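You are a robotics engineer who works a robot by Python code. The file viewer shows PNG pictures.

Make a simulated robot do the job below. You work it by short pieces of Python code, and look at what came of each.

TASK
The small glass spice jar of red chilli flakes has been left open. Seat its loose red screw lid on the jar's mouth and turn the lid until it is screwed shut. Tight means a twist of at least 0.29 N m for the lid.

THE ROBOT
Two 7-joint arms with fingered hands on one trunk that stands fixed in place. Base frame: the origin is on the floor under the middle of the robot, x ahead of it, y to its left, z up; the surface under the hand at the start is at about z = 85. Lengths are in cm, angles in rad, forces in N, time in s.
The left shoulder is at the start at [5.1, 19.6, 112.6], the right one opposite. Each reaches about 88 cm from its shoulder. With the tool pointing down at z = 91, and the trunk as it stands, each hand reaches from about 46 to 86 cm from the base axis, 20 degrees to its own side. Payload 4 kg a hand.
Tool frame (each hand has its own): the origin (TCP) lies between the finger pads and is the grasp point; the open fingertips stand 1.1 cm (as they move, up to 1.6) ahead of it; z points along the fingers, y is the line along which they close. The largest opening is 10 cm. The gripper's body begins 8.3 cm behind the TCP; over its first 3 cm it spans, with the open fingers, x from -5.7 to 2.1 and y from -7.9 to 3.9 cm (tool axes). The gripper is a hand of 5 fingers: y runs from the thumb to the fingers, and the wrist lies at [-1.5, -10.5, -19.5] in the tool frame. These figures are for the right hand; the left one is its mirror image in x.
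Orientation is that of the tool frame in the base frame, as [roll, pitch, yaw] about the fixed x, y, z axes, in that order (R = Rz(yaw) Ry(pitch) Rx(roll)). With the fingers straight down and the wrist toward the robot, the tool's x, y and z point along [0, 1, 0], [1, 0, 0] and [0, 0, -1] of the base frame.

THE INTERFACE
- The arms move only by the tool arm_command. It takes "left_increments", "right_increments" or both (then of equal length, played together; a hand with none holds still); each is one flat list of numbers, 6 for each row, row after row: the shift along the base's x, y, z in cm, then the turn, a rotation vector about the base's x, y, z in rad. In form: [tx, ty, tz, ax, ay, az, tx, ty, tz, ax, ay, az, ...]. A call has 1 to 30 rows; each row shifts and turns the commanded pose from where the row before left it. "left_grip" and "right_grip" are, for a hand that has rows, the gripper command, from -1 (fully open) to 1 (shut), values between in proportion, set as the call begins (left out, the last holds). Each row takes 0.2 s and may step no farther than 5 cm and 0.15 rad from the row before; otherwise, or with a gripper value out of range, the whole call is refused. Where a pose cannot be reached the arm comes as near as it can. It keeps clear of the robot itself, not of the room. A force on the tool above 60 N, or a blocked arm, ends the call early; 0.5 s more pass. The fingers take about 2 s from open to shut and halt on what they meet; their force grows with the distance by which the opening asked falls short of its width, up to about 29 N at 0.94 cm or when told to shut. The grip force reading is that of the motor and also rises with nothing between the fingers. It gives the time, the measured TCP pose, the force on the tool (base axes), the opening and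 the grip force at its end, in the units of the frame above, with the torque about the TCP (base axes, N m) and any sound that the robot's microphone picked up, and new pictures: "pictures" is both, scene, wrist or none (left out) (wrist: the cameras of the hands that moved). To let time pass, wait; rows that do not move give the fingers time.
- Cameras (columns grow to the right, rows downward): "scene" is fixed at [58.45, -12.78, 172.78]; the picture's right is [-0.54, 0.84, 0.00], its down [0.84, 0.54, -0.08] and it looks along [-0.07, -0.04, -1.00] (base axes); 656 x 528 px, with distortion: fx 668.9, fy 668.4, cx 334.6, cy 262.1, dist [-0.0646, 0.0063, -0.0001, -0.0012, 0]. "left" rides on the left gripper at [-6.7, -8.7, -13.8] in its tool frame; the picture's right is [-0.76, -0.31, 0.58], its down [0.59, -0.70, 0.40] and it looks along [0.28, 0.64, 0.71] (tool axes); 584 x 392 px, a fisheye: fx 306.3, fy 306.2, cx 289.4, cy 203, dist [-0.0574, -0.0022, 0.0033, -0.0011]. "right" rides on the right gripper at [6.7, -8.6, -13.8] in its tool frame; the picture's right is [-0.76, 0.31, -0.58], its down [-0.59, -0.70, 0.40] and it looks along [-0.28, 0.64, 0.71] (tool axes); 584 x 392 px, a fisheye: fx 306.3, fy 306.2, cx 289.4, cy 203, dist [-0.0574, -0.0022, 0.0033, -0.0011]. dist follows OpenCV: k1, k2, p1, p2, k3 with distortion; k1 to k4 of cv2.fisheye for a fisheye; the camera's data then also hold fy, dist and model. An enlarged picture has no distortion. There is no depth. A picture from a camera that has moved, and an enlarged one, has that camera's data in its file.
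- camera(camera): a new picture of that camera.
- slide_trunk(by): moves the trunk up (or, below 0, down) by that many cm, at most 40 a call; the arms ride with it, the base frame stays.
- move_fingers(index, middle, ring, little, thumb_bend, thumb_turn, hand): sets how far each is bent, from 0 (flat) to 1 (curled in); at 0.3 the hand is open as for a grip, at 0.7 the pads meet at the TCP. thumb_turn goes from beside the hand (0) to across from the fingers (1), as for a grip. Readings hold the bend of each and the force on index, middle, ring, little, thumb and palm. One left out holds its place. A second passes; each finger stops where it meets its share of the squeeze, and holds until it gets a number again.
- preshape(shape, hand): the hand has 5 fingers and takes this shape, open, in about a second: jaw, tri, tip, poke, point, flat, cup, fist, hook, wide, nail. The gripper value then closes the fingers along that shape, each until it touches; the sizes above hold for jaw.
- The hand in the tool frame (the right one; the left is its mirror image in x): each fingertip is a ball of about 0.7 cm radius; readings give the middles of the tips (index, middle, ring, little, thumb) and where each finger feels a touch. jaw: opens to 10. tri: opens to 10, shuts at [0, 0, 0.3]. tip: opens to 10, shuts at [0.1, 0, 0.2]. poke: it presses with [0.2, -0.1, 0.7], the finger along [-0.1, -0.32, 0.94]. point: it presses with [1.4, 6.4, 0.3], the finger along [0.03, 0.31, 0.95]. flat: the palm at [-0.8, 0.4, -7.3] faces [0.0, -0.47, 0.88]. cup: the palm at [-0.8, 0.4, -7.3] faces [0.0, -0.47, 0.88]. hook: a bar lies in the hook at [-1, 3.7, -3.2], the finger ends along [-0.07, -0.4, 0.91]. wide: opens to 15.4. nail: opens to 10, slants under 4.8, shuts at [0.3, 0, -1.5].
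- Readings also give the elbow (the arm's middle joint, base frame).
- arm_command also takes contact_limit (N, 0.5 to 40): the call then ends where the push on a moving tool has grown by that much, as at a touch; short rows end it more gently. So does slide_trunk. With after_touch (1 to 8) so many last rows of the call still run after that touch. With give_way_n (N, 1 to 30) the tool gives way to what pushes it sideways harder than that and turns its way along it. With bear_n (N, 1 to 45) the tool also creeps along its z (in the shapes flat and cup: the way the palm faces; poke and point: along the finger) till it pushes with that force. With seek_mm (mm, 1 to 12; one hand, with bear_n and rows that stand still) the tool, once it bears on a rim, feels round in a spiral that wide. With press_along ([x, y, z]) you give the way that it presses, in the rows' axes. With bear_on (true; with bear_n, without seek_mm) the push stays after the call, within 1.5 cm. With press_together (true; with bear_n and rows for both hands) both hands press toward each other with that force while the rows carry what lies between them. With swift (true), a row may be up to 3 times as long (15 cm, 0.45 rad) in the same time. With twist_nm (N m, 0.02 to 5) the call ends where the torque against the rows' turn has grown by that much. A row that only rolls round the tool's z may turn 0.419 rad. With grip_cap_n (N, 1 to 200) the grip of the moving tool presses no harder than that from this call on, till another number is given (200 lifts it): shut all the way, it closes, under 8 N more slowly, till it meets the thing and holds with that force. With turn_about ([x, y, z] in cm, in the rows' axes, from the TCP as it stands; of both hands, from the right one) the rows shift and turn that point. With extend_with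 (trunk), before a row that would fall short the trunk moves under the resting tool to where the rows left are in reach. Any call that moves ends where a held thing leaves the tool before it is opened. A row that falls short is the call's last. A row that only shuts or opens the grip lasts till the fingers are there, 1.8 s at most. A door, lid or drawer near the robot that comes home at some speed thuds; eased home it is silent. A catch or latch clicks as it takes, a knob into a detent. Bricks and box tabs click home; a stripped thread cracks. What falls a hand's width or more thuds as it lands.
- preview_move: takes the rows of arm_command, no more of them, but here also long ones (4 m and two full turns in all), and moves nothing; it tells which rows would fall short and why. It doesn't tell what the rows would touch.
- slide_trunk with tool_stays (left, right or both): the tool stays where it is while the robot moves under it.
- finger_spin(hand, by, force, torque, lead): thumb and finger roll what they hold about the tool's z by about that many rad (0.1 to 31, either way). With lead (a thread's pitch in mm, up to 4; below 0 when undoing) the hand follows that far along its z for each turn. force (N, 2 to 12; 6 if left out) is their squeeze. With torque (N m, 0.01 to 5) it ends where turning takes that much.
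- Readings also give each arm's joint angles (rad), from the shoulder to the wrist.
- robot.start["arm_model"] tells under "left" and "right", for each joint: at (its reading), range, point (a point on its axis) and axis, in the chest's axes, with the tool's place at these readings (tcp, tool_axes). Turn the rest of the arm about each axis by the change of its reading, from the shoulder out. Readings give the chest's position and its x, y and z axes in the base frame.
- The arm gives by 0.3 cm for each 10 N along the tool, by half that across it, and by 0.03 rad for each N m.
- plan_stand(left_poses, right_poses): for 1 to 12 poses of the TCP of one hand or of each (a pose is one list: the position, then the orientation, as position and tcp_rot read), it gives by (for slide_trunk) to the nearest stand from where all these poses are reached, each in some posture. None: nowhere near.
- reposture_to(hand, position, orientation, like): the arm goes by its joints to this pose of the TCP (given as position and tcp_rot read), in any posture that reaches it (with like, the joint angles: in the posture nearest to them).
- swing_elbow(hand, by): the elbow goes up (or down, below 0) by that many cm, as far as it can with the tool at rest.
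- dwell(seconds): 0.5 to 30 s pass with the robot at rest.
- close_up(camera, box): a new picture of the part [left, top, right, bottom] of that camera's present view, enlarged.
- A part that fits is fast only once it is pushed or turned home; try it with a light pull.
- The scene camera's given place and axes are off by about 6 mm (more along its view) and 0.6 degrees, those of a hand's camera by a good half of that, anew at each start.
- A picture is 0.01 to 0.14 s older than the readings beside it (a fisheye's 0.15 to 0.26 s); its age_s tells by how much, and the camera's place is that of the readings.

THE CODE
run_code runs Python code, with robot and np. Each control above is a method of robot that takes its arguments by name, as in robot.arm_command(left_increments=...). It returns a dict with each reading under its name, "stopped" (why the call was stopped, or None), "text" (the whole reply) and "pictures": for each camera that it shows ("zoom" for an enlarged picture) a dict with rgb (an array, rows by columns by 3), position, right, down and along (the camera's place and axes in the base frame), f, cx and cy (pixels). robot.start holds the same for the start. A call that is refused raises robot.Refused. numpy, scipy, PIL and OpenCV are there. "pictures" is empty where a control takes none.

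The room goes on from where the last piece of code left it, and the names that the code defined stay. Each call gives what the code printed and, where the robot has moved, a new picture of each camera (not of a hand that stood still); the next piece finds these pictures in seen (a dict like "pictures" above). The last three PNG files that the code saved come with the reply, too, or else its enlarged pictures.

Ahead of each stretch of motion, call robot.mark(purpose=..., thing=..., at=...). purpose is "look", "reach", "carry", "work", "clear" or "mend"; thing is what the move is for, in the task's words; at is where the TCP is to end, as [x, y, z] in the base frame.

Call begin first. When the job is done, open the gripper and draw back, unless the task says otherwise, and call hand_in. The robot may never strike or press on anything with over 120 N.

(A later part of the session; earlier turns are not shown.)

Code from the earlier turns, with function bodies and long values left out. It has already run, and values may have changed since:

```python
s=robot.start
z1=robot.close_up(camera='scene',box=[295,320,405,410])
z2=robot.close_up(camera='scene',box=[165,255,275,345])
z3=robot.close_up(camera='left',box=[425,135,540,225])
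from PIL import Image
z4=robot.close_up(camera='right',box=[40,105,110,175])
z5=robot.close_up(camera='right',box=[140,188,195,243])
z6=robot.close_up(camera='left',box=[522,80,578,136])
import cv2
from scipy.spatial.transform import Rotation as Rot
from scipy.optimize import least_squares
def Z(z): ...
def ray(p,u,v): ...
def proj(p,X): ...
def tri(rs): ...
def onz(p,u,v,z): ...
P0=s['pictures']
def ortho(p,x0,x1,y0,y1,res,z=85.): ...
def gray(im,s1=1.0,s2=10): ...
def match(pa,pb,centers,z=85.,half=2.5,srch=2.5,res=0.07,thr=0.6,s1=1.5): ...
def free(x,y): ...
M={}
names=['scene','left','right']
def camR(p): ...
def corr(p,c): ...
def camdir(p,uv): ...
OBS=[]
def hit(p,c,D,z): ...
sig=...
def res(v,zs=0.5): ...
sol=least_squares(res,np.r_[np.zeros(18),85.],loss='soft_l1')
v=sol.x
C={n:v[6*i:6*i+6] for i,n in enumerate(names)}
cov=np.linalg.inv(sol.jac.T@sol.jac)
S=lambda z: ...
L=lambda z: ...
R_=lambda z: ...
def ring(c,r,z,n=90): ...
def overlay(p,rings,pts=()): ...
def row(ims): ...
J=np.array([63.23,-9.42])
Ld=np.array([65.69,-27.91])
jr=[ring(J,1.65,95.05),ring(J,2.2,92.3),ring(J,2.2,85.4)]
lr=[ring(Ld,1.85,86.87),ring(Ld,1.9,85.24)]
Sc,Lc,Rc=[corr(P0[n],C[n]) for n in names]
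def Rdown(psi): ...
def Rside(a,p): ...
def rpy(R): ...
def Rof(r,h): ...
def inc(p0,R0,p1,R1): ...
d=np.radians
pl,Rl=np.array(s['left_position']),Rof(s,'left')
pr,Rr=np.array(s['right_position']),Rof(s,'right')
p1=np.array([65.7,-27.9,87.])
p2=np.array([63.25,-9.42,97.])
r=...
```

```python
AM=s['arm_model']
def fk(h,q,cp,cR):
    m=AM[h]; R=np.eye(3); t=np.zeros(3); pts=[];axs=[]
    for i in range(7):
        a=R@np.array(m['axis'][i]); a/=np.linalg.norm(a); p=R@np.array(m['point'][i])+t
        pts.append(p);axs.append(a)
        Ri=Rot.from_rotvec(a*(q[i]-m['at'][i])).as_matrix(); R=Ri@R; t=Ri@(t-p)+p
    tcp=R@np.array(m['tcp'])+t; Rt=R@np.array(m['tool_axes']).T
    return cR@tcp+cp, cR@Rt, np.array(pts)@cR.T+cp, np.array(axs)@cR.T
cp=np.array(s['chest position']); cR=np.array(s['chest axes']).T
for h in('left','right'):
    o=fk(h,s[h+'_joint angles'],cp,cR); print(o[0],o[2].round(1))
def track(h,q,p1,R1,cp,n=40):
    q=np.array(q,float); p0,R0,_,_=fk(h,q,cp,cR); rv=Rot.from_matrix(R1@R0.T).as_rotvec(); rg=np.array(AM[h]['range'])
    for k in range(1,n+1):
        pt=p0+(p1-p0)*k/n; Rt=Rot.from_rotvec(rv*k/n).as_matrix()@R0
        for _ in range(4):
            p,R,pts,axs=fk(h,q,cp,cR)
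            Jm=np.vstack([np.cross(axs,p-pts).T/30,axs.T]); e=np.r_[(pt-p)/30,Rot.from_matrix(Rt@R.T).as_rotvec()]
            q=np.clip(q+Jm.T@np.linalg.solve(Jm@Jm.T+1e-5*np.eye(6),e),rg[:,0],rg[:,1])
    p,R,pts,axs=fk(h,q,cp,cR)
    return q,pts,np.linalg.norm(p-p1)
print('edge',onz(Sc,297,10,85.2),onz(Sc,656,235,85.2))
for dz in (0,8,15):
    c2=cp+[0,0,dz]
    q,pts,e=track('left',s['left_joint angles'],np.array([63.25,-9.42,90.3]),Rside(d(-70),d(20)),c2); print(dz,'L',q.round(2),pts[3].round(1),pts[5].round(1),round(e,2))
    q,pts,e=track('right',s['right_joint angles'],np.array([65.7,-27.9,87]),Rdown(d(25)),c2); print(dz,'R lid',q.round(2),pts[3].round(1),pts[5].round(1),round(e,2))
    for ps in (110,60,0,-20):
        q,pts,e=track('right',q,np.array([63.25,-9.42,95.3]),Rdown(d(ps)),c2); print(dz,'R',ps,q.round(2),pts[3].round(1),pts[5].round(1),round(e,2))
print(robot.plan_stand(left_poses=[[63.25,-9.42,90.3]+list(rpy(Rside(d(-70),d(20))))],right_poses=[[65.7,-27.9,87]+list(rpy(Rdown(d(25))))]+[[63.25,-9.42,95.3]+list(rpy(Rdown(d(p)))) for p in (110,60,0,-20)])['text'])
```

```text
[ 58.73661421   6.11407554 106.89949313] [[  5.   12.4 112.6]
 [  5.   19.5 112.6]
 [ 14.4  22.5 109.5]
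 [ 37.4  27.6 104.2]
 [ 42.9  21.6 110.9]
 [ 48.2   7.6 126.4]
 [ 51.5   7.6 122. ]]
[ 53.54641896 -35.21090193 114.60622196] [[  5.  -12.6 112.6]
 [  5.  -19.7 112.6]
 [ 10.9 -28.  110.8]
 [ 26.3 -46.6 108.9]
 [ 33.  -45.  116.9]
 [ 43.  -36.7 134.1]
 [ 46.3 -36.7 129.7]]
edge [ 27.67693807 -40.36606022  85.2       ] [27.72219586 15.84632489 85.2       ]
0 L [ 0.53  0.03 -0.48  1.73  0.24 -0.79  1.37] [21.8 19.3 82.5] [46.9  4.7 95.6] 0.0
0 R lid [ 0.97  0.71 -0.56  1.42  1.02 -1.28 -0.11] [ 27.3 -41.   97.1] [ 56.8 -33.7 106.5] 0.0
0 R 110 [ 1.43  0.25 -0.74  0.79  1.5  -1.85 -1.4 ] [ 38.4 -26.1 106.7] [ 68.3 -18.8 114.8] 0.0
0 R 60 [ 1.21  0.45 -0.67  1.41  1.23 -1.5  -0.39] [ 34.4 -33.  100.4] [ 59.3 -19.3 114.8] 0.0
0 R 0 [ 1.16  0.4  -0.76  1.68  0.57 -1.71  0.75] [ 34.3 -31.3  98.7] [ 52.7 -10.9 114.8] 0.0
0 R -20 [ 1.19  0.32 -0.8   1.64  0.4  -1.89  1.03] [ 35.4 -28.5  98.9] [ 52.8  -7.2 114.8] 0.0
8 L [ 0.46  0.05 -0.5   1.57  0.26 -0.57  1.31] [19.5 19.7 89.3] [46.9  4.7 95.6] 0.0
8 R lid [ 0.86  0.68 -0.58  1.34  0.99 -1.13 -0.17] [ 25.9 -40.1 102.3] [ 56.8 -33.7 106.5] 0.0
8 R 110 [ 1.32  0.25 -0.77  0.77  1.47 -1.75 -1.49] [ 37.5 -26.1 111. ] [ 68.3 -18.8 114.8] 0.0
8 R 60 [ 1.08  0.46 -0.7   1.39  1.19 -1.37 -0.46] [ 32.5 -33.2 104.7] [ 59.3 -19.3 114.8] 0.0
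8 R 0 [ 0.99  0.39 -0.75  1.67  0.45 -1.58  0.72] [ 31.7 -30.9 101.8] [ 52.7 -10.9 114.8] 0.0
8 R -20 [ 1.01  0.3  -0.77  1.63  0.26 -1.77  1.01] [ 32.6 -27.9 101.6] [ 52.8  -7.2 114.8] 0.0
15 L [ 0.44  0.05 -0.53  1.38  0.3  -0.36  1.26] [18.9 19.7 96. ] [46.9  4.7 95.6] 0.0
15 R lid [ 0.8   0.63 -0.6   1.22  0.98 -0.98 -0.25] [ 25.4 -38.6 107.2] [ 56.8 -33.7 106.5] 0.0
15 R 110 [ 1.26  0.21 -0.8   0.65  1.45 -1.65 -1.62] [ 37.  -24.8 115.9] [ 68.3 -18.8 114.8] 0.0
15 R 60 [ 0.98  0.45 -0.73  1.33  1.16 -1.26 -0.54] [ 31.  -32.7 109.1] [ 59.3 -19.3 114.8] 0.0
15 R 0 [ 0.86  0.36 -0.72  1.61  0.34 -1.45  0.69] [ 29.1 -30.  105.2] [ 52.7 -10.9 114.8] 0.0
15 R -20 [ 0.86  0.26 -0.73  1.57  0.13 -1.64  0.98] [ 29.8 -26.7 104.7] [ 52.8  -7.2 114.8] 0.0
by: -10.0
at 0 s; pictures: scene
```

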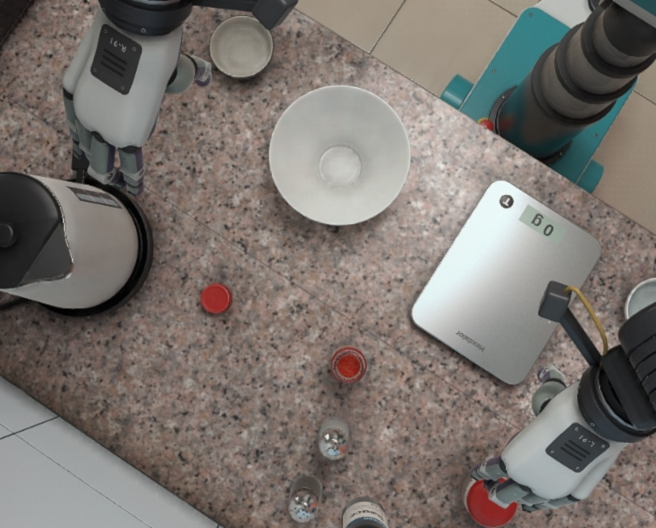

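```python
for dz in (0,14):
    o=np.array([0,0,-dz])
    print(dz,'L',robot.plan_stand(left_poses=[list(np.array([63.25,-9.42,90.3])+o)+list(rpy(Rside(d(-70),d(20))))])['text'])
    print(dz,'lid',robot.plan_stand(right_poses=[list(np.array([65.7,-27.9,87])+o)+list(rpy(Rdown(d(25))))])['text'])
    for p in (120,110,100,60,0,-20):
        print(dz,p,robot.plan_stand(right_poses=[list(np.array([63.25,-9.42,95.3])+o)+list(rpy(Rdown(d(p))))])['text'])
o=np.array([0,0,-14.])
R1=Rside(d(-70),d(20)); g=np.array([63.25,-9.42,90.3])+o; pre=g-10*R1[:,2]+[0,0,3]
p1=np.array([65.7,-27.9,87.])+o;p2=np.array([63.25,-9.42,95.3])+o
for ps in (100,110,120):
    rows=inc(pr,Rr,p1+[0,0,10],Rdown(d(20)))+[0,0,-10,0,0,0]+[0,0,12,0,0,0]+inc(p1+[0,0,12],Rdown(d(20)),p2,Rdown(d(ps)))+[0,0,0,0,0,-d(10)]*(ps//10+4)
    lrows=inc(pl,Rl,pre,R1)+inc(pre,R1,g,R1); lrows+= [0]*(len(rows)-len(lrows))
    r=robot.preview_move(right_increments=rows,left_increments=lrows); print(ps,len(rows)//6,r['text'])
```

```text
0 L by: 0.0
0 lid by: -10.0
0 120 by: None
0 110 by: -10.0
0 100 by: -10.0
0 60 by: -10.0
0 0 by: 0.0
0 -20 by: 0.0
14 L by: -10.0
14 lid by: -10.0
14 120 by: -30.0
14 110 by: -30.0
14 100 by: -30.0
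14 60 by: -10.0
14 0 by: 0.0
14 -20 by: 0.0
100 18 every row is in reach
left fingertips at the last pose, as now bent (base frame): [[68.5, -7.8, 77.0], [68.6, -7.5, 75.2], [68.4, -6.6, 73.8], [67.1, -4.4, 73.1], [57.9, -11.7, 76.3]]
right fingertips at the last pose, as now bent (base frame): [[67.8, -12.4, 81.3], [66.9, -13.9, 80.9], [65.8, -15.2, 81.3], [64.5, -16.1, 83.4], [58.8, -5.6, 81.0]]
110 19 every row is in reach
left fingertips at the last pose, as now bent (base frame): [[68.5, -7.8, 77.0], [68.6, -7.5, 75.2], [68.4, -6.6, 73.8], [67.1, -4.4, 73.1], [57.9, -11.7, 76.3]]
right fingertips at the last pose, as now bent (base frame): [[67.8, -12.4, 81.3], [66.9, -13.9, 80.9], [65.8, -15.2, 81.3], [64.5, -16.1, 83.4], [58.8, -5.6, 81.0]]
120 20 every row is in reach
left fingertips at the last pose, as now bent (base frame): [[68.5, -7.8, 77.0], [68.6, -7.5, 75.2], [68.4, -6.6, 73.8], [67.1, -4.4, 73.1], [57.9, -11.7, 76.3]]
right fingertips at the last pose, as now bent (base frame): [[67.8, -12.4, 81.3], [66.9, -13.9, 80.9], [65.8, -15.2, 81.3], [64.5, -16.1, 83.4], [58.8, -5.6, 81.0]]
at 0 s; pictures: scene
```

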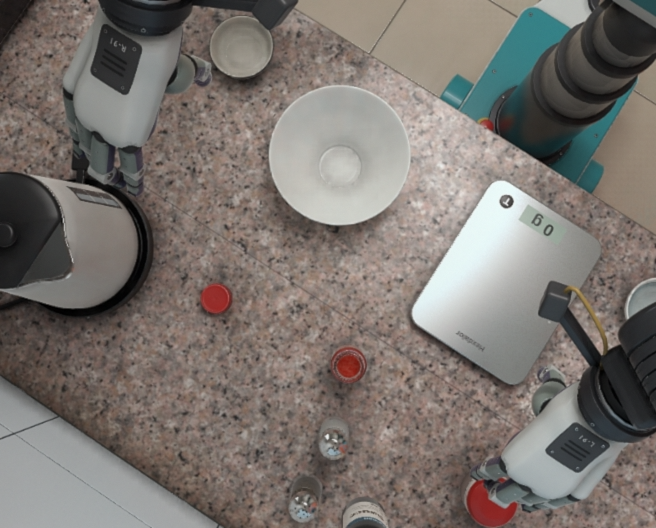

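```python
z7=robot.close_up(camera='scene',box=[560,230,656,350])
z8=robot.close_up(camera='scene',box=[0,150,200,330])
z9=robot.close_up(camera='right',box=[200,150,400,350])
```

```text
at 0 s; pictures: 038_zoom.png, 039_zoom.png, 040_zoom.png
```

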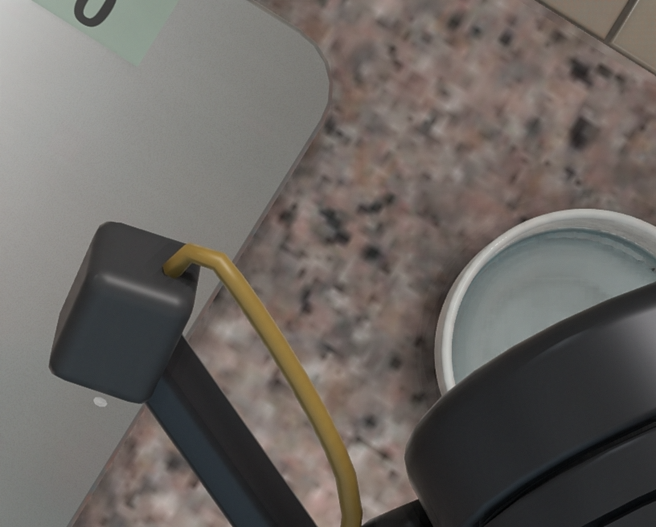

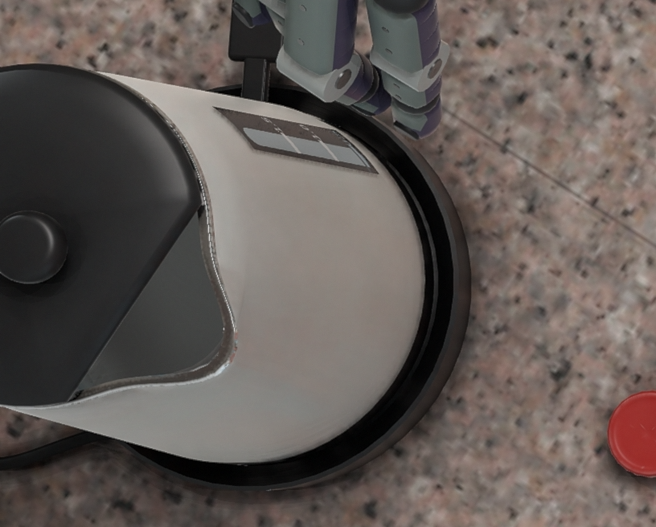

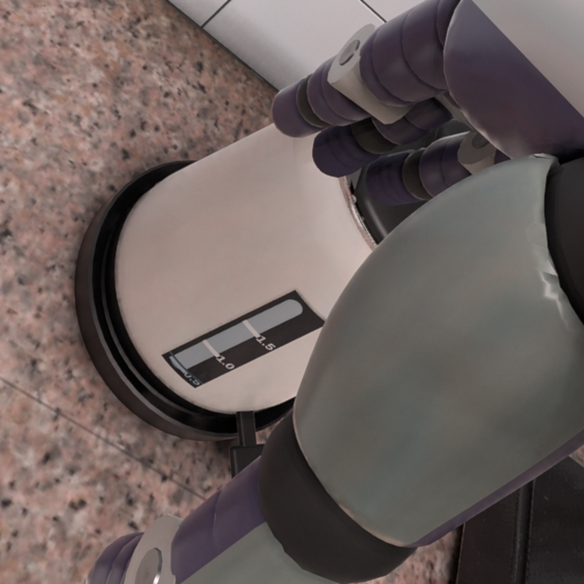

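```python
for z in (91,93,95,97):
    Pp=np.array([onz(S(z7),u,v,z)[:2] for u,v in ((441,395),(435,345),(455,280),(510,228),(580,209),(650,223))])
    A=np.c_[2*Pp,np.ones(len(Pp))]; x=np.linalg.lstsq(A,(Pp**2).sum(1),rcond=None)[0]; print(z,x[:2],np.sqrt(x[2]+x[0]**2+x[1]**2))
cup=np.vstack([ring((37.8,18.6),3.5,z) for z in (88,91,93,95)])
def segd(P,a,b):
    t=np.clip((P-a)@(b-a)/((b-a)@(b-a)),0,1); return np.linalg.norm(P-(a+t[:,None]*(b-a)),axis=1).min()
for dz in (12,16,20):
  for a in (-50,-60,-70):
    for p in (20,25,30):
        q,pts,e=track('left',s['left_joint angles'],np.array([63.25,-9.42,90.3]),Rside(d(a),d(p)),cp+[0,0,dz]); print(dz,a,p,q.round(2),pts[3].round(1),pts[5].round(1),round(segd(cup,pts[3],pts[5]),1))
```

```text
91 [37.70782472 18.97732656] 4.211155580255996
93 [38.22207037 18.17693554] 4.106512353569247
95 [38.73631602 17.37654453] 4.001869126882843
97 [39.25056167 16.57615351] 3.897225900184049
12 -50 20 [ 0.36 -0.08 -0.55  1.5  -0.6  -0.6   2.04] [16.3 15.1 92.3] [43.1 -1.8 95.6] 10.9
12 -50 25 [ 0.42 -0.03 -0.64  1.53 -0.53 -0.74  2.02] [18.2 16.7 92.9] [43.4 -2.2 97.2] 9.8
12 -50 30 [ 0.48  0.   -0.7   1.54 -0.45 -0.87  1.99] [20.  17.7 93.6] [43.9 -2.7 98.8] 8.8
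12 -60 20 [ 0.38 -0.04 -0.5   1.51 -0.18 -0.49  1.64] [16.9 16.8 92.4] [44.7  1.6 95.6] 8.1
12 -60 25 [ 0.42 -0.   -0.56  1.53 -0.19 -0.62  1.67] [18.2 17.8 92.8] [45.   1.2 97.2] 7.5
12 -60 30 [ 0.47  0.03 -0.62  1.55 -0.19 -0.74  1.69] [19.7 18.7 93.4] [45.3  0.6 98.8] 6.9
12 -70 20 [ 0.44  0.05 -0.51  1.47  0.28 -0.45  1.28] [19.  19.7 93.1] [46.9  4.7 95.6] 4.5
12 -70 25 [ 0.47  0.06 -0.54  1.5   0.21 -0.56  1.33] [19.7 19.9 93.4] [47.1  4.2 97.2] 4.4
12 -70 30 [ 0.5   0.07 -0.57  1.52  0.15 -0.66  1.36] [20.7 20.3 93.9] [47.3  3.5 98.8] 4.4
16 -50 20 [ 0.33 -0.13 -0.49  1.39 -0.71 -0.46  2.09] [15.2 13.6 96.2] [43.1 -1.8 95.6] 11.8
16 -50 25 [ 0.39 -0.06 -0.6   1.42 -0.62 -0.62  2.08] [17.  15.6 96.5] [43.4 -2.2 97.2] 10.7
16 -50 30 [ 0.45 -0.02 -0.68  1.43 -0.53 -0.76  2.05] [18.8 16.9 97.1] [43.9 -2.7 98.8] 9.9
16 -60 20 [ 0.36 -0.07 -0.46  1.39 -0.21 -0.36  1.64] [16.3 15.9 96.2] [44.7  1.6 95.6] 8.6
16 -60 25 [ 0.39 -0.03 -0.53  1.42 -0.24 -0.49  1.68] [17.4 17.  96.5] [45.   1.2 97.2] 8.3
16 -60 30 [ 0.44  0.01 -0.6   1.44 -0.24 -0.62  1.7 ] [18.7 18.  97. ] [45.3  0.6 98.8] 8.0
16 -70 20 [ 0.44  0.05 -0.54  1.35  0.31 -0.32  1.25] [18.9 19.7 97.1] [46.9  4.7 95.6] 4.6
16 -70 25 [ 0.46  0.05 -0.55  1.39  0.22 -0.44  1.31] [19.3 19.7 97.2] [47.1  4.2 97.2] 5.1
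16 -70 30 [ 0.48  0.06 -0.58  1.41  0.15 -0.54  1.35] [20.1 19.9 97.6] [47.3  3.5 98.8] 5.5
20 -50 20 [ 0.3  -0.22 -0.36  1.24 -0.88 -0.3   2.15] [ 14.4  11.1 100.5] [43.1 -1.8 95.6] 13.2
20 -50 25 [ 0.36 -0.12 -0.53  1.28 -0.76 -0.49  2.15] [ 16.2  14.  100.5] [43.4 -2.2 97.2] 12.1
20 -50 30 [ 0.42 -0.06 -0.64  1.31 -0.64 -0.64  2.12] [ 18.   15.8 100.9] [43.9 -2.7 98.8] 11.4
20 -60 20 [ 0.35 -0.1  -0.42  1.25 -0.24 -0.23  1.62] [ 16.1  14.7 100.3] [44.7  1.6 95.6] 9.4
20 -60 25 [ 0.38 -0.07 -0.49  1.29 -0.29 -0.36  1.68] [ 16.9  15.8 100.5] [45.   1.2 97.2] 9.4
20 -60 30 [ 0.42 -0.03 -0.56  1.32 -0.3  -0.49  1.72] [ 18.   16.9 100.8] [45.3  0.6 98.8] 9.4
20 -70 20 [ 0.46  0.05 -0.59  1.21  0.36 -0.19  1.23] [ 19.4  19.7 101.3] [46.9  4.7 95.6] 5.4
20 -70 25 [ 0.46  0.04 -0.57  1.25  0.24 -0.31  1.28] [ 19.4  19.4 101.3] [47.1  4.2 97.2] 6.2
20 -70 30 [ 0.47  0.04 -0.59  1.29  0.15 -0.42  1.33] [ 19.8  19.4 101.5] [47.3  3.5 98.8] 7.0
at 0 s; pictures: none, as the robot has not moved
```

```python
from scipy.spatial.transform import Slerp
from scipy.interpolate import PchipInterpolator
last=s
def show(r,hs=('left','right'),keys=('position','tcp_rot','contact_force','moment','grip_width','grasp_force','finger forces','fingertips','joint angles','elbow')):
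    print('t',r['time_s'],'stopped',r['stopped'])
    for h in hs:
        for k in keys:
            if h+'_'+k in r: print(' ',h,k,r[h+'_'+k])
def path(poses,vmax=3.5,wmax=0.13,nmin=3):
    P=np.array([p for p,_ in poses],float); Rs=Rot.from_matrix([R for _,R in poses])
    seg=[max(np.linalg.norm(P[i+1]-P[i])/vmax,(Rs[i+1]*Rs[i].inv()).magnitude()/wmax,1e-3) for i in range(len(P)-1)]
    T=np.r_[0,np.cumsum(seg)]; f=PchipInterpolator(T,P); sl=Slerp(T,Rs)
    n=max(nmin,int(np.ceil(T[-1]))+2)
    while True:
        w=np.ones(n); w[0]=w[-1]=0.4
        if n>5: w[1]=w[-2]=0.8
        t=np.clip(np.r_[0,np.cumsum(w)]/w.sum()*T[-1],0,T[-1]); PP=f(t); RR=sl(t)
        rows=np.c_[np.diff(PP,axis=0),(RR[1:]*RR[:-1].inv()).as_rotvec()]
        if np.linalg.norm(rows[:,:3],axis=1).max()<4.9 and np.linalg.norm(rows[:,3:],axis=1).max()<0.148: break
        n+=1
    return [float(x) for x in rows.ravel()]
def pose(r,h): return np.array(r[h+'_position']),Rof(r,h)
RL=Rside(d(-55),d(22)); hz=np.array([np.cos(d(-55)),np.sin(d(-55)),0])
gL=np.array([63.25,-9.42,90.3])-0.4*hz
preL=gL-8*RL[:,2]+[0,0,1.0]
robot.mark(purpose='reach',thing='spice jar',at=[float(x) for x in gL])
last=robot.slide_trunk(by=14,tool_stays='both'); print(last['text'])
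rowsL=path([pose(last,'left'),(preL,RL)])
print(len(rowsL)//6,preL,robot.preview_move(left_increments=rowsL)['text'])
cp2=np.array(last['chest position']); cR=np.array(last['chest axes']).T
q,pts,e=track('left',last['left_joint angles'],gL,RL,cp2); print(q.round(2),pts[3].round(1),pts[5].round(1),round(segd(cup,pts[3],pts[5]),1))
```

```text
time_s: 2.8
left_position: [58.89, 6.13, 106.79]
left_tcp_rot: [-3.14, 0.001, 1.571]
left_contact_force: [0.7, -0.1, 0.0]
left_moment: [0.0, -0.02, 0.01]
left_grip_width: 9.98
left_grasp_force: 0.1
left_shape: jaw
left_bend: [0.3, 0.3, 0.3, 0.3, 0.3, 0.98]
left_finger forces: [0.1, 0.0, 0.0, 0.0, 0.0, 0.0]
left_fingertips: [[-0.63, 5.45, -0.06], [1.08, 5.76, 0.46], [2.82, 5.77, -0.01], [4.33, 5.4, -2.11], [0.01, -5.77, 0.36]]
left_joint angles: [1.031, 0.367, -0.798, 1.756, 0.513, -1.735, 0.822]
left_elbow: [31.74, 29.65, 110.88]
right_position: [53.65, -35.19, 114.51]
right_tcp_rot: [-3.139, 0.0, 1.571]
right_contact_force: [0.4, 0.0, 0.2]
right_moment: [0.04, -0.01, 0.02]
right_grip_width: 10.01
right_grasp_force: 0.1
right_shape: jaw
right_bend: [0.3, 0.3, 0.3, 0.3, 0.3, 0.98]
right_finger forces: [0.1, 0.0, 0.0, 0.0, 0.1, 0.1]
right_fingertips: [[0.66, 5.52, 0.05], [-1.1, 5.71, 0.41], [-2.79, 5.78, 0.04], [-4.33, 5.27, -2.11], [0.01, -5.82, 0.32]]
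right_joint angles: [0.901, 1.025, -0.4, 1.866, 1.025, -1.606, 0.457]
right_elbow: [19.16, -48.33, 116.88]
trunk travel left (down, up): [-46.5, 28.2]
chest position: [1.01, -0.04, 126.67]
chest axes: [[0.9995, -0.0002, -0.0319], [0.0002, 1.0, 0.0001], [0.0319, -0.0001, 0.9995]]
13 [58.76608294 -3.01630278 94.29685275] every row is in reach
left fingertips at the last pose, as now bent (base frame): [[63.3, 0.1, 95.0], [63.3, 0.4, 93.2], [62.8, 1.3, 91.8], [61.1, 3.1, 91.2], [54.1, -6.4, 94.3]]
[ 0.33 -0.09 -0.49  1.4  -0.39 -0.49  1.81] [15.7 15.2 94.9] [43.7  0.1 96.2] 10.0
at 3 s; pictures: scene
```

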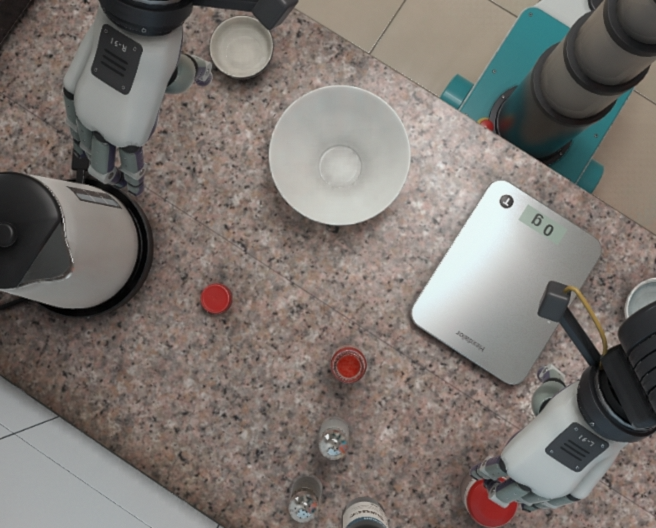

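```python
preL=gL-7*RL[:,2]+[0,0,1.8]
rowsL=path([pose(last,'left'),(preL,RL)])
p,R=pose(last,'left'); q=last['left_joint angles']; cl=[]
for rw in np.array(rowsL).reshape(-1,6):
    p=p+rw[:3]; R=Rot.from_rotvec(rw[3:]).as_matrix()@R
    q,pts,e=track('left',q,p,R,cp2,n=4); cl.append(round(segd(cup,pts[3],pts[5]),1))
print(cl,pts[3],pts[5])
if min(cl)>8:
    last=robot.arm_command(left_increments=rowsL,left_grip=-0.55,pictures='both'); show(last,('left',)); print(last['chest position'])
```

```text
[np.float64(17.8), np.float64(16.9), np.float64(15.7), np.float64(14.6), np.float64(13.4), np.float64(12.2), np.float64(11.1), np.float64(9.9), np.float64(8.8), np.float64(7.9), np.float64(7.4), np.float64(7.5), np.float64(7.8)] [12.9022755  20.64532167 93.66482312] [ 39.99253538   5.44966532 100.64244091]
at 3 s; pictures: none, as the robot has not moved
```

```python
cup=np.vstack([ring((38.5,17.8),4.05,z) for z in (88,91,93,95)])
preL=gL-4.5*hz+[0,0,6.5]
rowsL=path([pose(last,'left'),(preL,RL)])
p,R=pose(last,'left'); q=last['left_joint angles']; cl=[]
for rw in np.array(rowsL+path([(preL,RL),(gL,RL)])).reshape(-1,6):
    p=p+rw[:3]; R=Rot.from_rotvec(rw[3:]).as_matrix()@R
    q,pts,e=track('left',q,p,R,cp2,n=4); cl.append(float(round(segd(cup,pts[3],pts[5]),1)))
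print(cl,pts[3],pts[5])
if min(cl)>8:
    last=robot.arm_command(left_increments=rowsL,left_grip=-0.55,pictures='both'); show(last,('left',)); print(last['chest position'])
```

```text
[18.0, 17.1, 16.0, 14.8, 13.7, 12.5, 11.3, 10.2, 9.2, 8.4, 7.9, 7.9, 8.1, 8.1, 8.1, 8.3, 8.8, 9.1] [15.70489934 15.20678346 94.92715524] [43.7150637   0.13243834 96.22034989]
at 3 s; pictures: none, as the robot has not moved
```

```python
last=robot.arm_command(left_increments=rowsL,left_grip=-0.55,pictures='both'); show(last,('left',)); print(last['chest position'])
PL1=last['pictures']
```

```text
t 5.9 stopped None
  left position [60.35, -5.34, 96.97]
  left tcp_rot [3.127, 1.185, 2.165]
  left contact_force [1.1, -0.2, 0.9]
  left moment [0.01, 0.0, 0.02]
  left grip_width 7.75
  left grasp_force 0.1
  left finger forces [0.0, 0.0, 0.1, 0.1, 0.0, 0.1]
  left fingertips [[-0.59, 4.51, 0.33], [1.06, 4.62, 0.39], [2.67, 4.73, 0.08], [4.33, 4.58, -1.72], [-0.03, -4.56, 0.28]]
  left joint angles [0.389, 0.173, -0.67, 1.724, -0.274, -0.761, 1.967]
  left elbow [17.16, 23.57, 95.73]
[1.02, -0.01, 126.82]
at 6 s; pictures: scene, left
```

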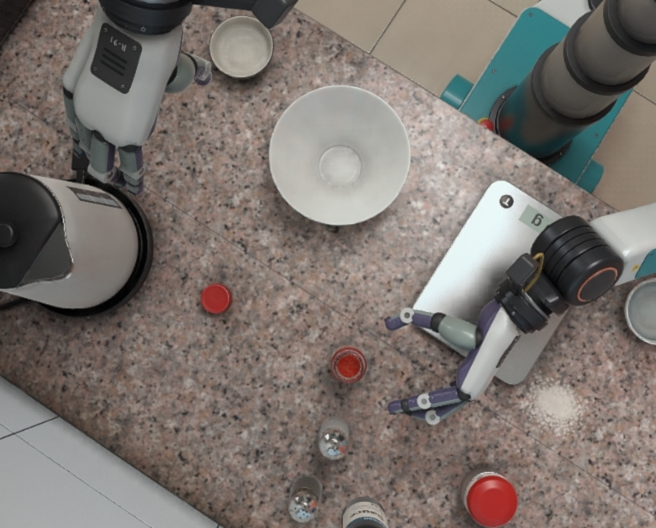

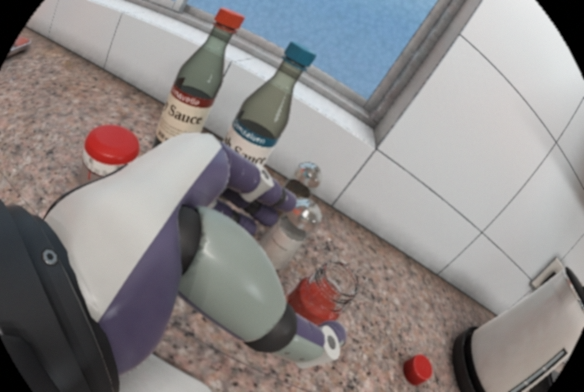

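```python
za=robot.close_up(camera='left',box=[270,235,380,345])
zb=robot.close_up(camera='scene',box=[310,295,470,435])
def tips(r,h): return np.array(r[h+'_fingertips'])@Rof(r,h).T+r[h+'_position']
T=tips(last,'left'); print(T)
jr=[ring(J,1.65,95.05),ring(J,2.15,92.3),ring(J,2.15,85.4)]
Image.fromarray(row([overlay(L(za),jr,T),overlay(S(zb),jr,T)])).save('a.png')
cs2=[(x,y) for x in np.arange(50,88,3.) for y in np.arange(-46,-10,3.) if free(x,y)]
m=match(corr(PL1['left'],C['left']),Sc,cs2,z=85.24,srch=1.5)
print(np.round([a[2] for a in m],2))
```

```text
[[ 6.43518655e+01 -3.19940333e+00  9.74172340e+01]
 [ 6.41264080e+01 -2.66769449e+00  9.58665391e+01]
 [ 6.37130051e+01 -1.86746440e+00  9.44921192e+01]
 [ 6.22848293e+01 -6.85352127e-02  9.36305697e+01]
 [ 5.67614513e+01 -8.16571983e+00  9.68674042e+01]]
[[ 6.5e+01 -2.2e+01 -2.0e-02  1.1e-01  9.7e-01]
 [ 6.5e+01 -1.9e+01 -1.0e-02  1.2e-01  8.7e-01]
 [ 6.8e+01 -3.4e+01 -1.0e-02  6.0e-02  6.8e-01]
 [ 6.8e+01 -2.2e+01 -1.0e-02  1.1e-01  9.6e-01]
 [ 6.8e+01 -1.9e+01 -0.0e+00  1.4e-01  9.0e-01]
 [ 7.1e+01 -3.4e+01  0.0e+00  1.0e-01  6.9e-01]
 [ 7.1e+01 -2.5e+01  0.0e+00  1.1e-01  9.2e-01]
 [ 7.1e+01 -2.2e+01 -0.0e+00  1.1e-01  9.5e-01]
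 [ 7.1e+01 -1.9e+01 -2.0e-02  9.0e-02  7.2e-01]
 [ 7.4e+01 -3.4e+01 -2.0e-02  1.1e-01  7.4e-01]
 [ 7.4e+01 -3.1e+01 -1.0e-02  1.3e-01  8.9e-01]
 [ 7.4e+01 -2.8e+01 -0.0e+00  1.1e-01  8.9e-01]
 [ 7.4e+01 -2.5e+01  2.0e-02  1.1e-01  9.1e-01]
 [ 7.4e+01 -2.2e+01  2.0e-02  1.2e-01  9.3e-01]
 [ 7.7e+01 -3.4e+01  0.0e+00  9.0e-02  7.9e-01]
 [ 7.7e+01 -3.1e+01 -3.0e-02  1.6e-01  8.8e-01]
 [ 7.7e+01 -2.8e+01 -2.0e-02  1.7e-01  8.7e-01]
 [ 7.7e+01 -2.5e+01  1.0e-02  1.2e-01  9.1e-01]
 [ 7.7e+01 -2.2e+01  1.0e-02  1.2e-01  9.1e-01]
 [ 7.7e+01 -1.9e+01  2.0e-02  1.4e-01  7.3e-01]
 [ 7.7e+01 -1.3e+01  3.0e-02  1.5e-01  6.3e-01]
 [ 8.0e+01 -3.4e+01 -3.0e-02  1.4e-01  8.7e-01]
 [ 8.0e+01 -3.1e+01  2.0e-02  1.0e-01  8.5e-01]
 [ 8.0e+01 -2.8e+01  2.0e-02  1.1e-01  8.1e-01]
 [ 8.0e+01 -2.5e+01  3.0e-02  1.2e-01  8.8e-01]
 [ 8.0e+01 -2.2e+01  3.0e-02  1.2e-01  9.2e-01]
 [ 8.0e+01 -1.9e+01  4.0e-02  1.3e-01  8.9e-01]
 [ 8.0e+01 -1.6e+01 -1.0e-02  1.7e-01  6.8e-01]
 [ 8.0e+01 -1.3e+01  3.0e-02  1.6e-01  8.4e-01]
 [ 8.3e+01 -3.4e+01 -5.0e-02  1.5e-01  8.3e-01]
 [ 8.3e+01 -3.1e+01 -1.0e-02  1.3e-01  8.2e-01]
 [ 8.3e+01 -2.8e+01  2.0e-02  1.2e-01  8.3e-01]
 [ 8.3e+01 -2.5e+01 -1.0e-02  1.5e-01  8.8e-01]
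 [ 8.3e+01 -2.2e+01  1.0e-02  1.3e-01  9.0e-01]
 [ 8.3e+01 -1.9e+01  3.0e-02  1.1e-01  8.8e-01]
 [ 8.3e+01 -1.6e+01  1.0e-02  1.4e-01  8.4e-01]
 [ 8.3e+01 -1.3e+01  1.0e-02  1.6e-01  7.6e-01]
 [ 8.6e+01 -3.4e+01  0.0e+00  1.4e-01  7.6e-01]
 [ 8.6e+01 -3.1e+01 -1.0e-02  1.3e-01  7.7e-01]
 [ 8.6e+01 -2.8e+01  2.0e-02  1.2e-01  7.6e-01]
 [ 8.6e+01 -2.5e+01  1.0e-02  1.4e-01  7.0e-01]
 [ 8.6e+01 -2.2e+01  3.0e-02  1.4e-01  7.9e-01]
 [ 8.6e+01 -1.9e+01  6.0e-02  1.3e-01  8.1e-01]
 [ 8.6e+01 -1.6e+01  9.0e-02  1.4e-01  7.8e-01]]
at 6 s; pictures: a.png
```

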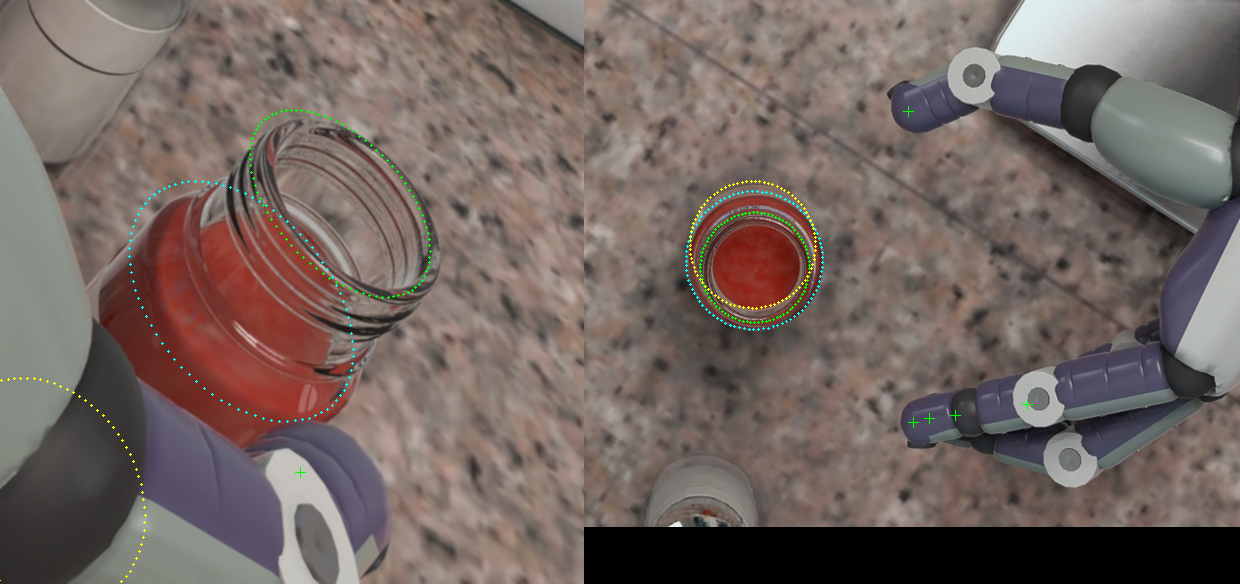

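```python
J=np.array([63.17,-9.53]); gL=np.array([J[0],J[1],90.3])-0.05*hz
robot.mark(purpose='reach',thing='spice jar',at=[float(x) for x in gL])
rowsL=path([pose(last,'left'),(gL,RL)],vmax=2.0)
last=robot.arm_command(left_increments=rowsL,pictures='both'); show(last,('left',))
PL2=last['pictures']
za=robot.close_up(camera='left',box=[240,140,380,280])
zb=robot.close_up(camera='scene',box=[290,305,430,445])
T=tips(last,'left'); print(T)
jr=[ring(J,1.65,95.05),ring(J,2.15,92.3),ring(J,2.15,85.4)]
Image.fromarray(row([overlay(L(za),jr,T),overlay(S(zb),jr,T)])).save('a.png')
```

```text
t 7.8 stopped None
  left position [63.3, -9.47, 90.29]
  left tcp_rot [-3.133, 1.184, 2.195]
  left contact_force [-0.5, -0.1, 0.5]
  left moment [0.01, 0.01, 0.01]
  left grip_width 7.75
  left grasp_force 0.0
  left finger forces [0.0, 0.0, 0.1, 0.0, 0.0, 0.0]
  left fingertips [[-0.59, 4.51, 0.33], [1.06, 4.62, 0.39], [2.67, 4.73, 0.08], [4.33, 4.58, -1.72], [-0.03, -4.56, 0.28]]
  left joint angles [0.407, 0.0, -0.635, 1.377, -0.471, -0.545, 2.061]
  left elbow [17.83, 17.85, 95.58]
[[ 67.28677369  -7.29357398  90.69731474]
 [ 67.04482271  -6.77033726  89.14622382]
 [ 66.61400644  -5.97944783  87.77174528]
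 [ 65.16391487  -4.1963768   86.91384543]
 [ 59.73502591 -12.32655104  90.2269454 ]]
at 8 s; pictures: scene, left, a.png
```

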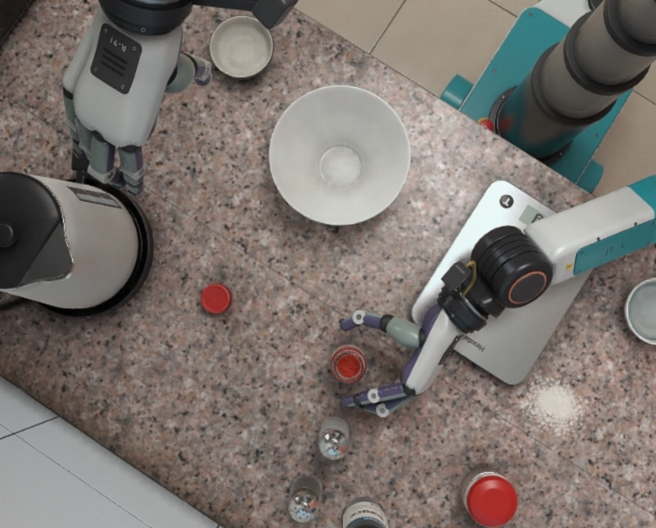

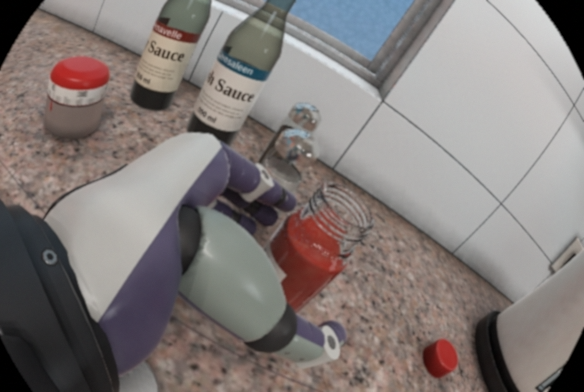

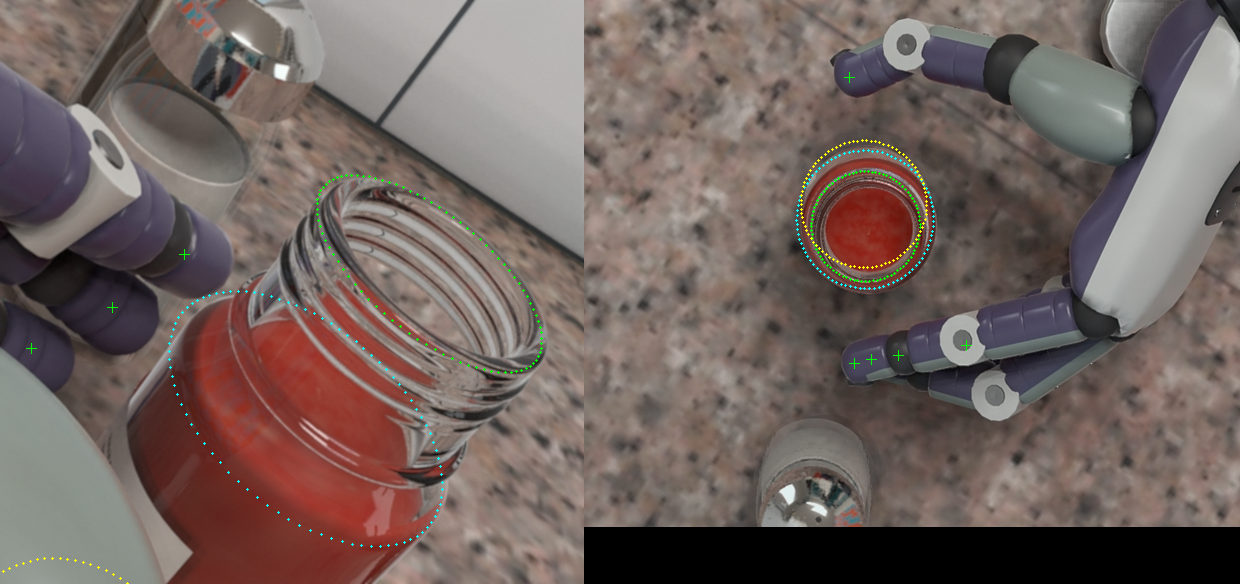

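```python
last=robot.arm_command(left_increments=[0]*6,left_grip=1,grip_cap_n=22,pictures='both'); print(last['text'])
PL3=last['pictures']
za=robot.close_up(camera='left',box=[240,140,380,280])
zb=robot.close_up(camera='scene',box=[290,305,430,445])
T=tips(last,'left'); print(T)
Image.fromarray(row([overlay(L(za),jr,T),overlay(S(zb),jr,T)])).save('a.png')
```

```text
time_s: 10.3
left_position: [63.29, -9.46, 90.28]
left_tcp_rot: [-3.137, 1.184, 2.192]
left_contact_force: [0.3, 0.5, 0.5]
left_mean force: [0.12, 0.25, 0.15]
left_moment: [0.04, -0.05, 0.01]
left_grip_width: 3.42
left_grasp_force: 21.0
left_shape: jaw
left_bend: [0.58, 0.57, 0.59, 0.62, 0.55, 1.0]
left_finger forces: [9.3, 7.6, 2.7, 0.1, 19.2, 0.1]
left_fingertips: [[-0.6, 2.28, 0.38], [1.02, 2.28, 0.39], [2.82, 2.09, 0.08], [4.2, 2.06, -1.05], [-0.14, -2.79, 0.31]]
left_touch: [[-0.62, 1.97, 0.03], [0.99, 1.92, 0.49], [2.71, 1.63, 0.23], -, [-0.08, -2.34, 0.18]]
left_joint angles: [0.407, 0.0, -0.635, 1.377, -0.473, -0.545, 2.059]
left_elbow: [17.83, 17.85, 95.58]
right_position: [53.61, -35.09, 114.48]
right_tcp_rot: [-3.139, 0.0, 1.571]
right_contact_force: [0.2, 0.3, 1.1]
right_mean force: [-0.01, -0.08, 0.19]
right_moment: [0.0, 0.03, 0.01]
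right_grip_width: 10.01
right_grasp_force: 0.1
right_shape: jaw
right_bend: [0.3, 0.3, 0.3, 0.3, 0.3, 0.98]
right_finger forces: [0.0, 0.0, 0.0, 0.0, 0.1, 0.1]
right_fingertips: [[0.66, 5.52, 0.05], [-1.1, 5.71, 0.41], [-2.79, 5.78, 0.04], [-4.33, 5.27, -2.11], [0.01, -5.82, 0.32]]
right_joint angles: [0.897, 1.026, -0.4, 1.868, 1.025, -1.602, 0.457]
right_elbow: [18.96, -48.46, 116.7]
left joints allow a turn about the tool's z of: [0.524, -2.967]
trunk travel left (down, up): [-46.5, 28.2]
chest position: [1.0, -0.03, 126.86]
chest axes: [[0.9995, -0.0002, -0.0314], [0.0002, 1.0, 0.0001], [0.0314, -0.0001, 0.9995]]
[[ 65.48480617  -8.61214881  90.68838003]
 [ 65.13448886  -8.12277161  89.1842897 ]
 [ 64.41839166  -7.44625814  87.63453671]
 [ 63.486082    -6.18628214  86.7827978 ]
 [ 61.21102181 -11.35138615  90.29755265]]
at 11 s; pictures: scene, left, a.png
```

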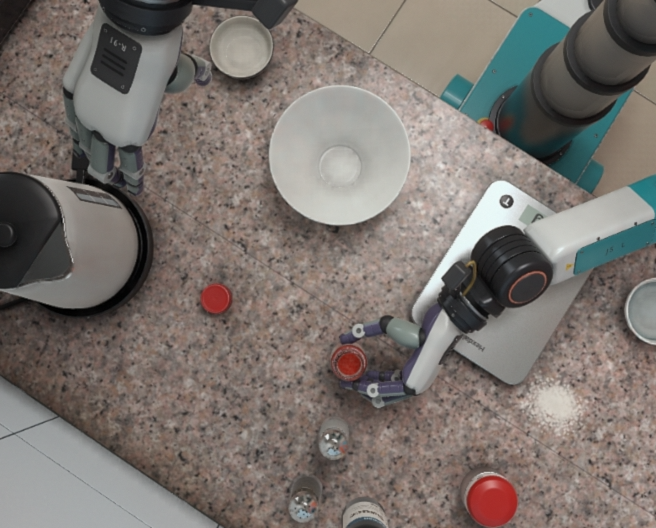

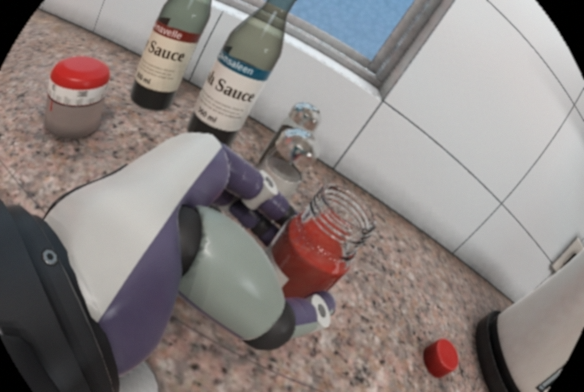

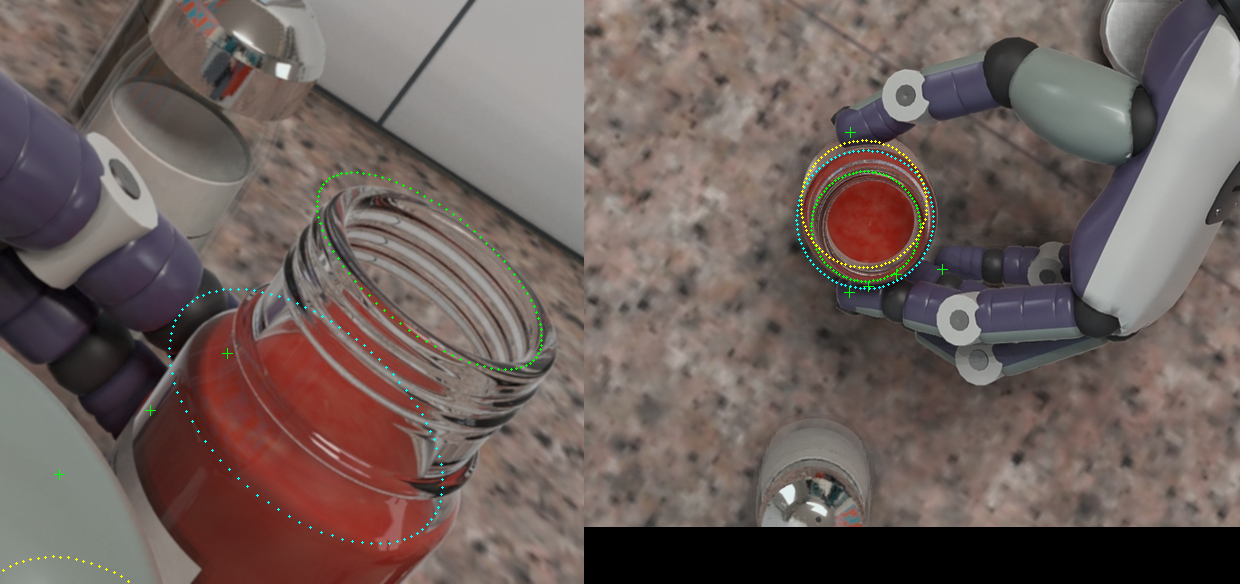

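```python
Ld=np.array([65.66,-27.98]); psi0=d(25)
robot.mark(purpose='reach',thing='red screw lid',at=[float(Ld[0]),float(Ld[1]),86.7])
last=robot.preshape(shape='tri',hand='right'); show(last,('right',))
rows=path([pose(last,'right'),(np.array([60.5,-29,104]),Rdown(d(16))),(np.array([Ld[0],Ld[1],91.5]),Rdown(psi0))])
pv=robot.preview_move(right_increments=rows)['text']; print(len(rows)//6,pv)
if 'every row' in pv:
    last=robot.arm_command(right_increments=rows,right_grip=-0.3,pictures='both'); show(last)
    PR1=last['pictures']
```

```text
t 11.5 stopped None
  right position [53.6, -35.1, 114.49]
  right tcp_rot [-3.139, 0.0, 1.571]
  right contact_force [0.5, 0.4, -0.1]
  right moment [0.01, 0.01, -0.01]
  right grip_width 9.96
  right grasp_force 0.1
  right finger forces [0.0, 0.0, 0.0, 0.1, 0.0, 0.0]
  right fingertips [[0.91, 5.5, 0.06], [-0.83, 5.71, 0.39], [-2.54, -1.55, -3.72], [-3.59, -1.26, -4.01], [0.01, -5.82, 0.32]]
  right joint angles [0.897, 1.026, -0.4, 1.868, 1.025, -1.602, 0.457]
  right elbow [18.96, -48.46, 116.7]
10 every row is in reach
right fingertips at the last pose, as now bent (base frame): [[70.3, -24.9, 91.6], [71.2, -26.4, 91.2], [65.3, -31.0, 95.4], [66.0, -31.8, 95.6], [60.4, -30.5, 91.3]]
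t 14.2 stopped None
  left position [63.33, -9.46, 90.25]
  left tcp_rot [-3.139, 1.185, 2.19]
  left contact_force [-1.2, -0.8, 1.6]
  left moment [0.02, -0.02, -0.04]
  left grip_width 3.22
  left grasp_force 22.1
  left finger forces [9.1, 7.6, 2.9, 0.0, 19.7, 0.0]
  left fingertips [[-0.6, 2.28, 0.38], [1.02, 2.28, 0.39], [2.75, 2.05, 0.06], [4.2, 2.06, -1.05], [0.09, -2.84, 0.29]]
  left joint angles [0.405, -0.002, -0.634, 1.377, -0.471, -0.543, 2.056]
  left elbow [17.63, 17.73, 95.9]
  right position [65.82, -28.12, 91.43]
  right tcp_rot [-3.14, 0.001, 2.006]
  right contact_force [0.4, 0.3, 0.1]
  right moment [-0.01, 0.0, -0.01]
  right grip_width 6.63
  right grasp_force 0.1
  right finger forces [0.0, 0.0, 0.0, 0.1, 0.0, 0.1]
  right fingertips [[0.9, 3.98, 0.41], [-0.96, 3.96, 0.36], [-2.37, -1.56, -4.1], [-3.31, -1.56, -4.72], [-0.03, -3.98, 0.25]]
  right joint angles [0.841, 0.628, -0.609, 1.194, 1.0, -1.073, -0.246]
  right elbow [25.59, -38.16, 109.08]
at 14 s; pictures: scene, right
```

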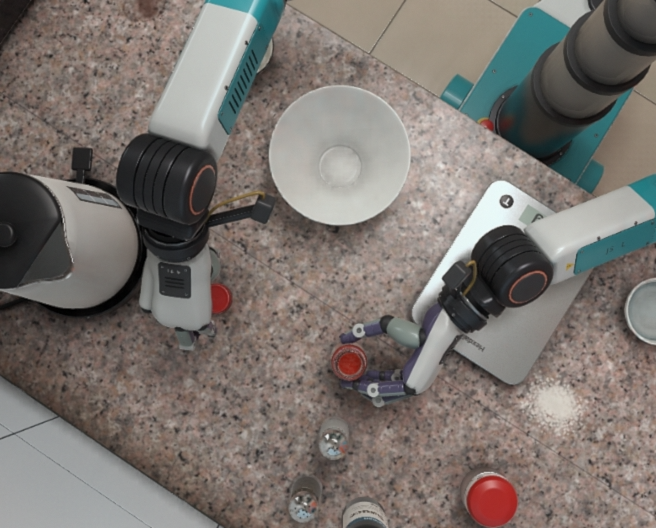

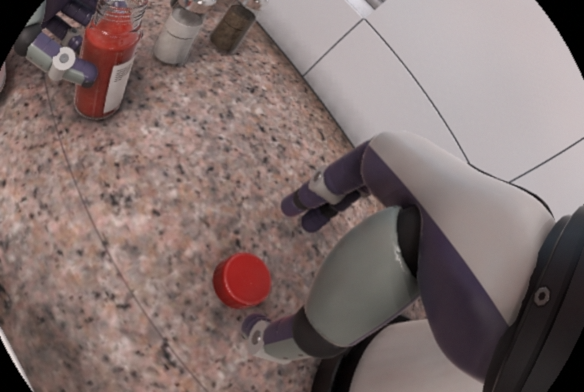

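```python
zr=robot.close_up(camera='right',box=[195,235,290,330])
zl=robot.close_up(camera='left',box=[395,305,485,391])
def addobs(n,p,cs,thr=0.8):
    pa=corr(p,C[n]); pb=corr(P0['scene'],C['scene'])
    ms=match(pa,pb,cs,z=ZT,srch=1.2,thr=thr)
    if not ms: print(n,'none'); return
    A=np.array([m[2] for m in ms]); med=np.median(A[:,2:4],0); ok=np.linalg.norm(A[:,2:4]-med,axis=1)<0.35
    ms=[m for m,o in zip(ms,ok) if o]; print(n,len(ms),med)
    OBS.append((n,p,np.array([camdir(p,m[0]) for m in ms]),'scene',P0['scene'],np.array([camdir(P0['scene'],m[1]) for m in ms])))
ZT=85.24
csA=[(x,y) for x in np.arange(50,88,2.5) for y in np.arange(-40,-8,2.5) if free(x,y)]
addobs('left',PL1['left'],csA); addobs('left',PL2['left'],csA,0.75); addobs('right',PR1['right'],csA)
def solve():
    global C,ZT,v
    sol=least_squares(res,v,loss='soft_l1'); v=sol.x; C={n:v[6*i:6*i+6] for i,n in enumerate(names)}; ZT=v[18]
    cov=np.linalg.inv(sol.jac.T@sol.jac); print({k:c.round(4) for k,c in C.items()},ZT,np.std(sol.fun),np.sqrt(np.diag(cov)).round(3))
solve()
Lt,e=tri([ray(S(z2),300,255),ray(R_(z5),315,270),ray(L(z6),242,308)]); print(Lt,e)
print('jar mouth0',tri([ray(S(z1),320,277),ray(L(z3),216,236),ray(R_(z4),308,213)]))
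lr=[ring(Lt,1.85,Lt[2]),ring(Lt,1.92,ZT)]
T=tips(last,'right')
Image.fromarray(row([overlay(R_(zr),lr,T),overlay(L(zl),lr,T)])).save('a.png')
```

```text
left 42 [0.00555506 0.12130948]
left 41 [-0.00446391  0.10072416]
right 49 [-0.13556816  0.18642798]
{'scene': array([-5.9470e-01,  2.2940e-01,  1.8517e+00, -6.3000e-03, -1.2400e-02,
        1.4000e-03]), 'left': array([-0.3216, -0.2512,  0.2955, -0.0024,  0.0037, -0.0065]), 'right': array([-0.0009, -0.3713,  0.6032, -0.0034, -0.0024, -0.0014])} 85.37625461308171 0.4268321686884252 [0.157 0.13  0.044 0.001 0.002 0.001 0.035 0.026 0.048 0.    0.001 0.001
 0.026 0.022 0.05  0.001 0.001 0.001 0.044]
[ 66.08623818 -27.75631501  86.99697472] [0.12, 0.04, 0.09]
jar mouth0 (array([63.60800494, -9.4356001 , 95.13209821]), [0.14, 0.14, 0.03])
at 14 s; pictures: a.png
```

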